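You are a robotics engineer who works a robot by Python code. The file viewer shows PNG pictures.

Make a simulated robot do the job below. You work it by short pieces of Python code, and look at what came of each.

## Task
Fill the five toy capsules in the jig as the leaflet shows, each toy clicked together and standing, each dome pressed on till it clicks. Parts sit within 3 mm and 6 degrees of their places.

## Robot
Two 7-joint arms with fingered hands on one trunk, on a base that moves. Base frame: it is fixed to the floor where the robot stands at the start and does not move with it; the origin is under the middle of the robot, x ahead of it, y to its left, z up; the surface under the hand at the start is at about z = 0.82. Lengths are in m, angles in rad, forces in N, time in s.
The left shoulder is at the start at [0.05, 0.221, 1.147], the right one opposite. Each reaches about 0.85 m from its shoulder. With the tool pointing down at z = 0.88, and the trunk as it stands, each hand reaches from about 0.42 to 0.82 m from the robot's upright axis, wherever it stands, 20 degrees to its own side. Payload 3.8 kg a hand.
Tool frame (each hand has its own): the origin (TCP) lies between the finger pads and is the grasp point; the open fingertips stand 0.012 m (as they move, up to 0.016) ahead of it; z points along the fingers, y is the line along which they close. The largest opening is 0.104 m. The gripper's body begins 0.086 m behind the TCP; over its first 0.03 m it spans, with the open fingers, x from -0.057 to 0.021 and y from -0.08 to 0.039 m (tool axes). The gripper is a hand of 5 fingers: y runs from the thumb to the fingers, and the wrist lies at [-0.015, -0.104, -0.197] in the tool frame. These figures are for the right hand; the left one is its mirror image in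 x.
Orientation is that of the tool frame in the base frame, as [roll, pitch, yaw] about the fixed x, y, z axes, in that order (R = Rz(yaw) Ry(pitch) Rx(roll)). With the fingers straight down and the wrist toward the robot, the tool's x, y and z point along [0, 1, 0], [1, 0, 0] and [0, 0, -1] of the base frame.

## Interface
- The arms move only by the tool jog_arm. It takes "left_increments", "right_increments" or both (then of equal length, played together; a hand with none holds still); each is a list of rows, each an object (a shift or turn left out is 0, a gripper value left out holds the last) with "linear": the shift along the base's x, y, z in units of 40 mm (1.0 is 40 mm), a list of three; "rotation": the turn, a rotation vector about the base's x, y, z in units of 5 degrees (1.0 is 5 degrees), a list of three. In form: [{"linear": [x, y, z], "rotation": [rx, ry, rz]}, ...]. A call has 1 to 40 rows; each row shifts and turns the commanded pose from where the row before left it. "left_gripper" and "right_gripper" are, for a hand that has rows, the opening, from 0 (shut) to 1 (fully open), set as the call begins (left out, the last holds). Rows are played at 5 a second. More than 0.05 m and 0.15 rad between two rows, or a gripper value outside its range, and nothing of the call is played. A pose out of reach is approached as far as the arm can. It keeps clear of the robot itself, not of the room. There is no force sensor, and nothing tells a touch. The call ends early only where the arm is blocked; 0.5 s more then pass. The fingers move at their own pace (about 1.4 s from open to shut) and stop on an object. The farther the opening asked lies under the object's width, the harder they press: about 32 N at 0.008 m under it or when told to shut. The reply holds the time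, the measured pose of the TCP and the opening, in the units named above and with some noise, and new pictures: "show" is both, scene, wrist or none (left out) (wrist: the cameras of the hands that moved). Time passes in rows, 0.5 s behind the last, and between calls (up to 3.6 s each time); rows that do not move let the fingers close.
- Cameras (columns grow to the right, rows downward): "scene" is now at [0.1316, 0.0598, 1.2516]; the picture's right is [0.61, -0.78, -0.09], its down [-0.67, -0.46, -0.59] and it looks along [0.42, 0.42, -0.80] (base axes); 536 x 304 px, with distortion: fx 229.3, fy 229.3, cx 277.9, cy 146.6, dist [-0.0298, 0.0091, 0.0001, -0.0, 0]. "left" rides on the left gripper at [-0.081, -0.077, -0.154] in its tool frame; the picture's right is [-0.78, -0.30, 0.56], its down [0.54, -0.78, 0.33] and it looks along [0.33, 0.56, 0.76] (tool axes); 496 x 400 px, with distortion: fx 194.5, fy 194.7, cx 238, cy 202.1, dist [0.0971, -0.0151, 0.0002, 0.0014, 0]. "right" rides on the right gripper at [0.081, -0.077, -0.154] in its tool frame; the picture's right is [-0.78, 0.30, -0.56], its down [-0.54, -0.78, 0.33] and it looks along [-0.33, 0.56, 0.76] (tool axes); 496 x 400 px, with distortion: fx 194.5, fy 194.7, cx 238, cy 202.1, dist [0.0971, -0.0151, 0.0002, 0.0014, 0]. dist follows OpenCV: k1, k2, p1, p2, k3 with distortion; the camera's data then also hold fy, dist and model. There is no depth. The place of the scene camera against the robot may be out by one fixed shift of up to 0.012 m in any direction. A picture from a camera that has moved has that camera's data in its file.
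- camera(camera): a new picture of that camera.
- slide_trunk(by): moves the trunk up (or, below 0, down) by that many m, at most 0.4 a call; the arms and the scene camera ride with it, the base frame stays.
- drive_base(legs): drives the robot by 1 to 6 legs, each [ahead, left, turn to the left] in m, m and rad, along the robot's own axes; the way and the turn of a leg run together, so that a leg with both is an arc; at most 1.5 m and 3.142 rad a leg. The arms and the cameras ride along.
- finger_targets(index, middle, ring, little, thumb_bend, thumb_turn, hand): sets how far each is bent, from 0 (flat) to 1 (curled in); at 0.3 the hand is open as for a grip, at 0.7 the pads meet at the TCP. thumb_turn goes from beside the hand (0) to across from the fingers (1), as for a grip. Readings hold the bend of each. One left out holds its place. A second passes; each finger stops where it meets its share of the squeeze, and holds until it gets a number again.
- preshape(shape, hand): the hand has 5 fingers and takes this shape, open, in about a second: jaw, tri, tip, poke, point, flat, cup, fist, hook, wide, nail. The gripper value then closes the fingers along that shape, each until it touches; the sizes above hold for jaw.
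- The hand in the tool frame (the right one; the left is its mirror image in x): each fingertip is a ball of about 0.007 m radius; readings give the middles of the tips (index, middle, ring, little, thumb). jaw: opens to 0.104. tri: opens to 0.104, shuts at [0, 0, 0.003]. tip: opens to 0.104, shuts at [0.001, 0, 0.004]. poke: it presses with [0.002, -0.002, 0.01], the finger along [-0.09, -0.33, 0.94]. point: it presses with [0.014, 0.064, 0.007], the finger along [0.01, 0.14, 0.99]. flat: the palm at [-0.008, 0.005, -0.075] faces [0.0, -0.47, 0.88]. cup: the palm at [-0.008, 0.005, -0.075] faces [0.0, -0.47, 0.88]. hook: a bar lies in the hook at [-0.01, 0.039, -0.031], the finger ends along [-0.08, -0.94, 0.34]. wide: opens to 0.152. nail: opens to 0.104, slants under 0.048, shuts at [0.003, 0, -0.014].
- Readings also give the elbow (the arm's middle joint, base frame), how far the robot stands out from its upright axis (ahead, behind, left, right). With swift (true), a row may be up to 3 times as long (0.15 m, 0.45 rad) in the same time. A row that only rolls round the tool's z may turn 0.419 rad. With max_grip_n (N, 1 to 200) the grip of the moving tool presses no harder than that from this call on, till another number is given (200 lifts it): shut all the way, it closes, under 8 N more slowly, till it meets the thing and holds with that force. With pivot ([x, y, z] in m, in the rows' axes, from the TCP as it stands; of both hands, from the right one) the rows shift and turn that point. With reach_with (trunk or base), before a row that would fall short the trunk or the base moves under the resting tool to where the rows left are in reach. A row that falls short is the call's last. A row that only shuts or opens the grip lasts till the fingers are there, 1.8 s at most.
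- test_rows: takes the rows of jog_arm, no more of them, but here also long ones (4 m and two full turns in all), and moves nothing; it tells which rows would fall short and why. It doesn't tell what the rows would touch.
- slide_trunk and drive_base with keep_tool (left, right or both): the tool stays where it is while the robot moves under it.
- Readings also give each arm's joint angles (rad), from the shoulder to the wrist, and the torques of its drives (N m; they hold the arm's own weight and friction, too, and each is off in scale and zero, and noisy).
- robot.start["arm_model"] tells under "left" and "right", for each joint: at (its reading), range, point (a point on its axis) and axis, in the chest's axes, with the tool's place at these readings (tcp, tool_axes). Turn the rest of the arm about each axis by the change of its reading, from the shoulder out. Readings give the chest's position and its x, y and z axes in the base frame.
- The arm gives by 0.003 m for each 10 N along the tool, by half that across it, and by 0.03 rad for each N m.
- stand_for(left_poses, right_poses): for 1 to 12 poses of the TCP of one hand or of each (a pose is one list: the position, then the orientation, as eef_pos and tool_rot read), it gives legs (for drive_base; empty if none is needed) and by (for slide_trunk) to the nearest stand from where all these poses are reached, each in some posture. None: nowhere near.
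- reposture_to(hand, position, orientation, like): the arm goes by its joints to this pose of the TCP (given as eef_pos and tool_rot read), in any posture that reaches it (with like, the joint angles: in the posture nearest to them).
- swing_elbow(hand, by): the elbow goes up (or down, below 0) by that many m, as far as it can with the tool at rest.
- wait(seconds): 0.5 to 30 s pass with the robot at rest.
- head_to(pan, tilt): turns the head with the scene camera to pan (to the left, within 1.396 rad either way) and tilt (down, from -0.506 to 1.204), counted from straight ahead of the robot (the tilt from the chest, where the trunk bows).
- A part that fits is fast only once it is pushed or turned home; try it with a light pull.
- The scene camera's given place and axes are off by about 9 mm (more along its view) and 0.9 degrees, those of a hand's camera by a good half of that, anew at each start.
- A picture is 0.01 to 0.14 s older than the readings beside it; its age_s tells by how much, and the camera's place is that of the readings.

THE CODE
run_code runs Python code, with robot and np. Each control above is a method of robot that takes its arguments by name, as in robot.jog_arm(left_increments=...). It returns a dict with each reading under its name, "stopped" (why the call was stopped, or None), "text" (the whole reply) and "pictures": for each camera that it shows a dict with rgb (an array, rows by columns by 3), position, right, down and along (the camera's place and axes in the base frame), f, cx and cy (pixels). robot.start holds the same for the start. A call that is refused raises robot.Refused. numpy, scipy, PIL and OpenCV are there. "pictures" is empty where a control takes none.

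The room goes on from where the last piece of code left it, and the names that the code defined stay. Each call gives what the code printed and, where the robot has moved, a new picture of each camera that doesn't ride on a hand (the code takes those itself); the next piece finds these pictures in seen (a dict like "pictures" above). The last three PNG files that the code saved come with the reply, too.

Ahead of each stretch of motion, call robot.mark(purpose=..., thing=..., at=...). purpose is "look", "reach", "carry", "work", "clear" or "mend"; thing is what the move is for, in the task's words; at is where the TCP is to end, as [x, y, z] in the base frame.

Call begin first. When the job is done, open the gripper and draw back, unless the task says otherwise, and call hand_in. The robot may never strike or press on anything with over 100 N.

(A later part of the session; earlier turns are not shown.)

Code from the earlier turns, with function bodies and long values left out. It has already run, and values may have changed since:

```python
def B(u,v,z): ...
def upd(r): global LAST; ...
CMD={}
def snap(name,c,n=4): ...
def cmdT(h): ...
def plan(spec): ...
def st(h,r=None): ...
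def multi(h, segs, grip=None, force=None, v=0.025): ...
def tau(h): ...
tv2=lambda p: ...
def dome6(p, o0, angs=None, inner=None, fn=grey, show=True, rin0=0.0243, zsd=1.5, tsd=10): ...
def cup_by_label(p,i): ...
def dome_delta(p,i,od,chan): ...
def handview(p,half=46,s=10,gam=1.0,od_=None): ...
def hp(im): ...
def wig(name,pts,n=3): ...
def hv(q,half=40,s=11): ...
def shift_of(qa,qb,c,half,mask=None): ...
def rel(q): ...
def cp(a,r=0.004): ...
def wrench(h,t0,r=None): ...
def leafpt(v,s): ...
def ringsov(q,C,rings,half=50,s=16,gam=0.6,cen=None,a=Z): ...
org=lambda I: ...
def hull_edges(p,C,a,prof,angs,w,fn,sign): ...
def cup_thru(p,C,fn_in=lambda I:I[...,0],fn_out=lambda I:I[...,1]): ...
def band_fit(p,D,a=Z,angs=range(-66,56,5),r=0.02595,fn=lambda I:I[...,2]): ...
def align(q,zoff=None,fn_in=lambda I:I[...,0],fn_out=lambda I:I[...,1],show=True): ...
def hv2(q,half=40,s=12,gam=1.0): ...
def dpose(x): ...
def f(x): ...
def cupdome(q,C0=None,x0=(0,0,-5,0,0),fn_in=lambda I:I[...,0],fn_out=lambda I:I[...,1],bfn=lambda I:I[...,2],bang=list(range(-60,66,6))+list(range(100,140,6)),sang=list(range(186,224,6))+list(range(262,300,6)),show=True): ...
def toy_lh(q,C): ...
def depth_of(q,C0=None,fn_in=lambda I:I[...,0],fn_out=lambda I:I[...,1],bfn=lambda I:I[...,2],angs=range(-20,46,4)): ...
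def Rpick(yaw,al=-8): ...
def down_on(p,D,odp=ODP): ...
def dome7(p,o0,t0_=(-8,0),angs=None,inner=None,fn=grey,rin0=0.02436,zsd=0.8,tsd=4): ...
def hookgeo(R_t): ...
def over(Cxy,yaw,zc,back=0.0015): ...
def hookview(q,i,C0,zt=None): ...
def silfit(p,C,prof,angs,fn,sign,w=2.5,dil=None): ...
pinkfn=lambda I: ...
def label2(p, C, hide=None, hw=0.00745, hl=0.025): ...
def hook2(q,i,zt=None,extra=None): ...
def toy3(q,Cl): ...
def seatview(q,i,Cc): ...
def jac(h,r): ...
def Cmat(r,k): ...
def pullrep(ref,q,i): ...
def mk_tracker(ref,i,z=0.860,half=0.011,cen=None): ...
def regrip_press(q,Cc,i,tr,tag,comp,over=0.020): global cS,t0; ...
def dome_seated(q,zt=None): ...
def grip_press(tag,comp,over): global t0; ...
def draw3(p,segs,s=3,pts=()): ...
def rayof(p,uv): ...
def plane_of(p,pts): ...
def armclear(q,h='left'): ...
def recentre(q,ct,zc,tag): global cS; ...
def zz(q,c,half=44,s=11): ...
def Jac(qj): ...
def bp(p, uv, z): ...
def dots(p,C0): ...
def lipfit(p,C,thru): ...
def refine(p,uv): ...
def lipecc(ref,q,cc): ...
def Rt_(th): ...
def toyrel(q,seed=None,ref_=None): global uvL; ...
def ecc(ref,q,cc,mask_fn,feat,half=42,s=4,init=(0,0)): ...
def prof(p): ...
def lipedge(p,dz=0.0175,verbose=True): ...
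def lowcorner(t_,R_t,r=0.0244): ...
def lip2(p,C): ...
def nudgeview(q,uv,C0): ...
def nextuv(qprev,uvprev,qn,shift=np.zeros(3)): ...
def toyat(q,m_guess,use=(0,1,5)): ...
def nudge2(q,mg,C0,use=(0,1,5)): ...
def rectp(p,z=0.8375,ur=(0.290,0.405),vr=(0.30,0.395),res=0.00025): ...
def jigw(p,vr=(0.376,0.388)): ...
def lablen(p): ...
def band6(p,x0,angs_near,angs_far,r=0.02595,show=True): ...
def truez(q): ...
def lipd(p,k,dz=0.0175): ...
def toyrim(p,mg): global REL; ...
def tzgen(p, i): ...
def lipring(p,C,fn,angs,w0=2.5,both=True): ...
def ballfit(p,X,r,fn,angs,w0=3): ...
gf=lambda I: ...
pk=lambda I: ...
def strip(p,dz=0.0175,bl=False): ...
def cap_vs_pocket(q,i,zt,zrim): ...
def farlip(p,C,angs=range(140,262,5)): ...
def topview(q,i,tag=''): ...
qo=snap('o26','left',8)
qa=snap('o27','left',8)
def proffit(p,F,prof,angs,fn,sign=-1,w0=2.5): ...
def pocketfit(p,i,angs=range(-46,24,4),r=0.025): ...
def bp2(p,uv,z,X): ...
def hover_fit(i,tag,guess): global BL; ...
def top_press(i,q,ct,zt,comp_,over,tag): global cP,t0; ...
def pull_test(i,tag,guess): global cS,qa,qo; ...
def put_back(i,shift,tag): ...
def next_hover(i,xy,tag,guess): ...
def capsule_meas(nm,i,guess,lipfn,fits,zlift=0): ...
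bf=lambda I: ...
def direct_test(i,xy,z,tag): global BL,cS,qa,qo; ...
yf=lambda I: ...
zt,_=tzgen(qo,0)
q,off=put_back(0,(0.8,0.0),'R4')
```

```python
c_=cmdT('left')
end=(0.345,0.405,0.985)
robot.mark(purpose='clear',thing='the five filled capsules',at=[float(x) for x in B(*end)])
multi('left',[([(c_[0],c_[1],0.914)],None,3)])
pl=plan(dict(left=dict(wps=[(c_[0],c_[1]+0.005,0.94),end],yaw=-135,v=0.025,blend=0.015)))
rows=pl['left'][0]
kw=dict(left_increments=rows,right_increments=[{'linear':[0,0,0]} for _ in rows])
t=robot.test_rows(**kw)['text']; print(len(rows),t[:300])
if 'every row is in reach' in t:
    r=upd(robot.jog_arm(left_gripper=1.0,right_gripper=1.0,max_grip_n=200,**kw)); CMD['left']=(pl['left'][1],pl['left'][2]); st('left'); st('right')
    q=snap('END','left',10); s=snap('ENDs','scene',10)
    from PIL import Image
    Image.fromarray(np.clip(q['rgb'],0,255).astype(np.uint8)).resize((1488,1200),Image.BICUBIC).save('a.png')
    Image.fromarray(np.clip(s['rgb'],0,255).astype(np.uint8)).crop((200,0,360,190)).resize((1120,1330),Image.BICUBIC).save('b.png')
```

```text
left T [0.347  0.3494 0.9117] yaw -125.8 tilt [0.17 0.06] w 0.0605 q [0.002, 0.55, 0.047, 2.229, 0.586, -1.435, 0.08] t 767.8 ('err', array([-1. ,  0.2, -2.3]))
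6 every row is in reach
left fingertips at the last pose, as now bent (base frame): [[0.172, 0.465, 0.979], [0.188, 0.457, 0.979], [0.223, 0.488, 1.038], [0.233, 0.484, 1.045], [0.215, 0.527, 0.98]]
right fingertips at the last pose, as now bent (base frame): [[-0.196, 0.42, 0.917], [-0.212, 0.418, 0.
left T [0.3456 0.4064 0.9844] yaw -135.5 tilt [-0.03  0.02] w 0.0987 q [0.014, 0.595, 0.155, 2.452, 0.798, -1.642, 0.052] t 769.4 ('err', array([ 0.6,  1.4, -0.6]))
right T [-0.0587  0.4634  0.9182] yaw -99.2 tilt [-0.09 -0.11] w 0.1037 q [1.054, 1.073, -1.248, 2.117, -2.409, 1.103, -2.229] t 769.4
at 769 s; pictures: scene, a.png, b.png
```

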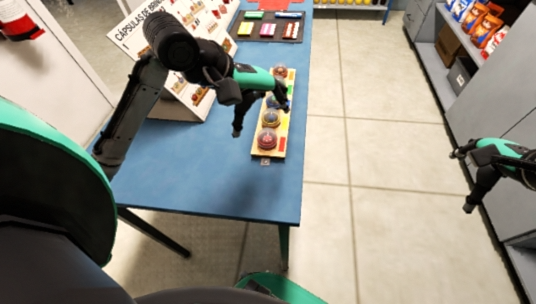

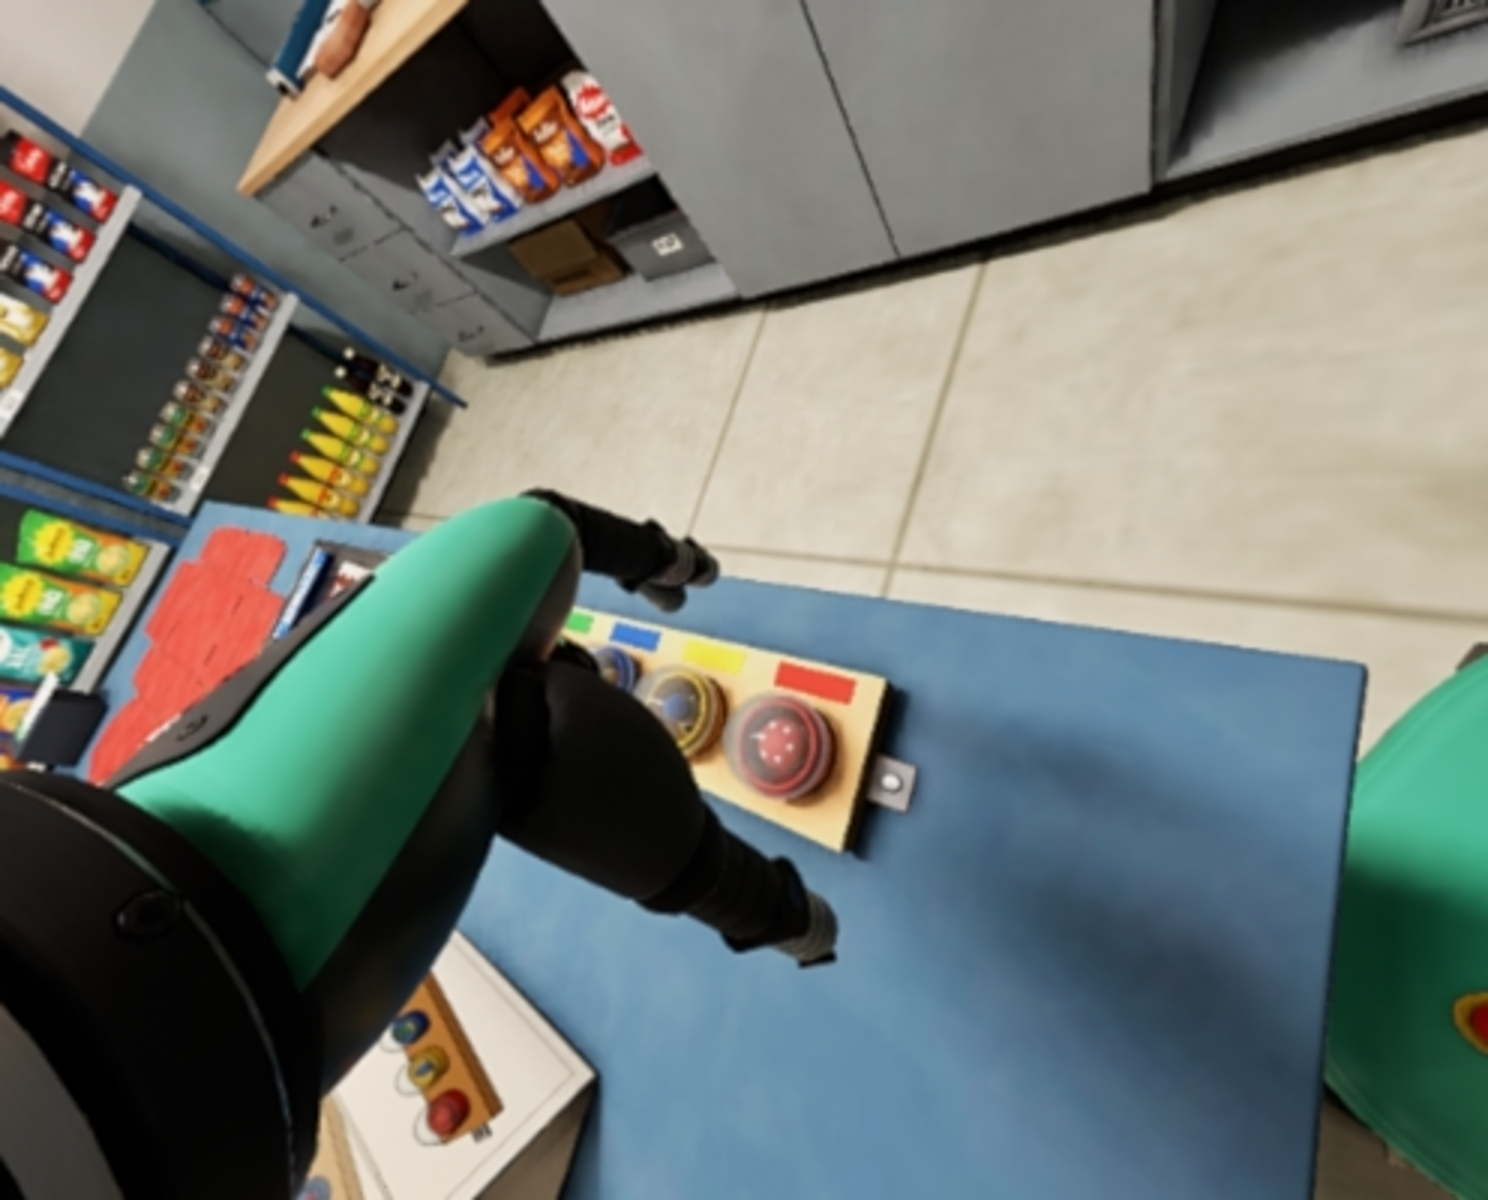

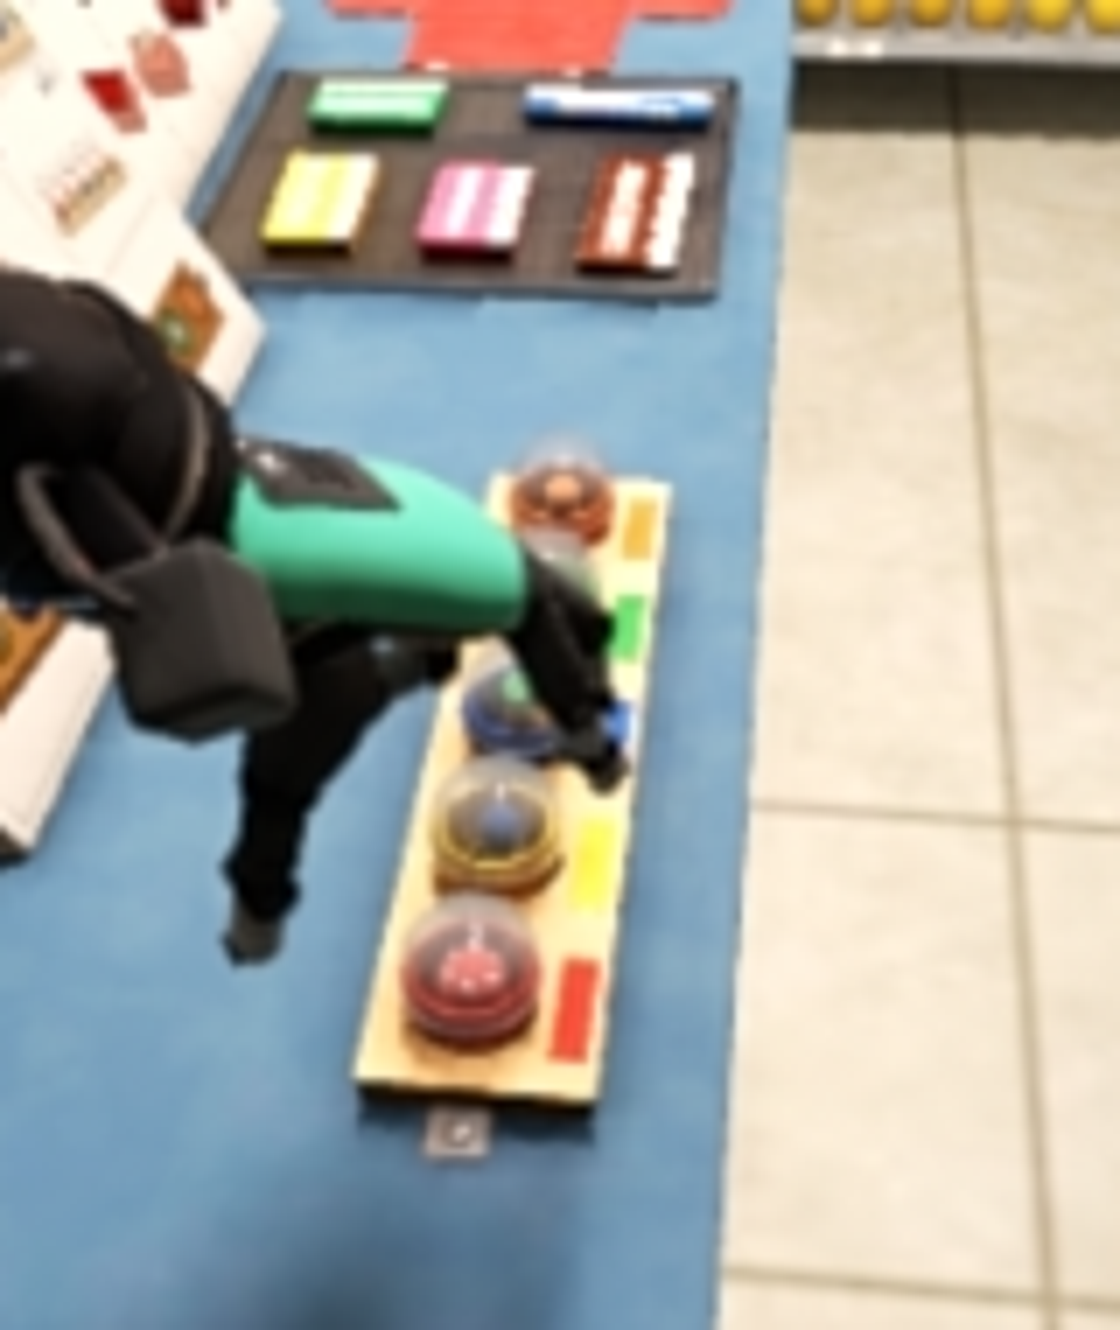

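Request:
hand_in()

```text
Handed in.
```

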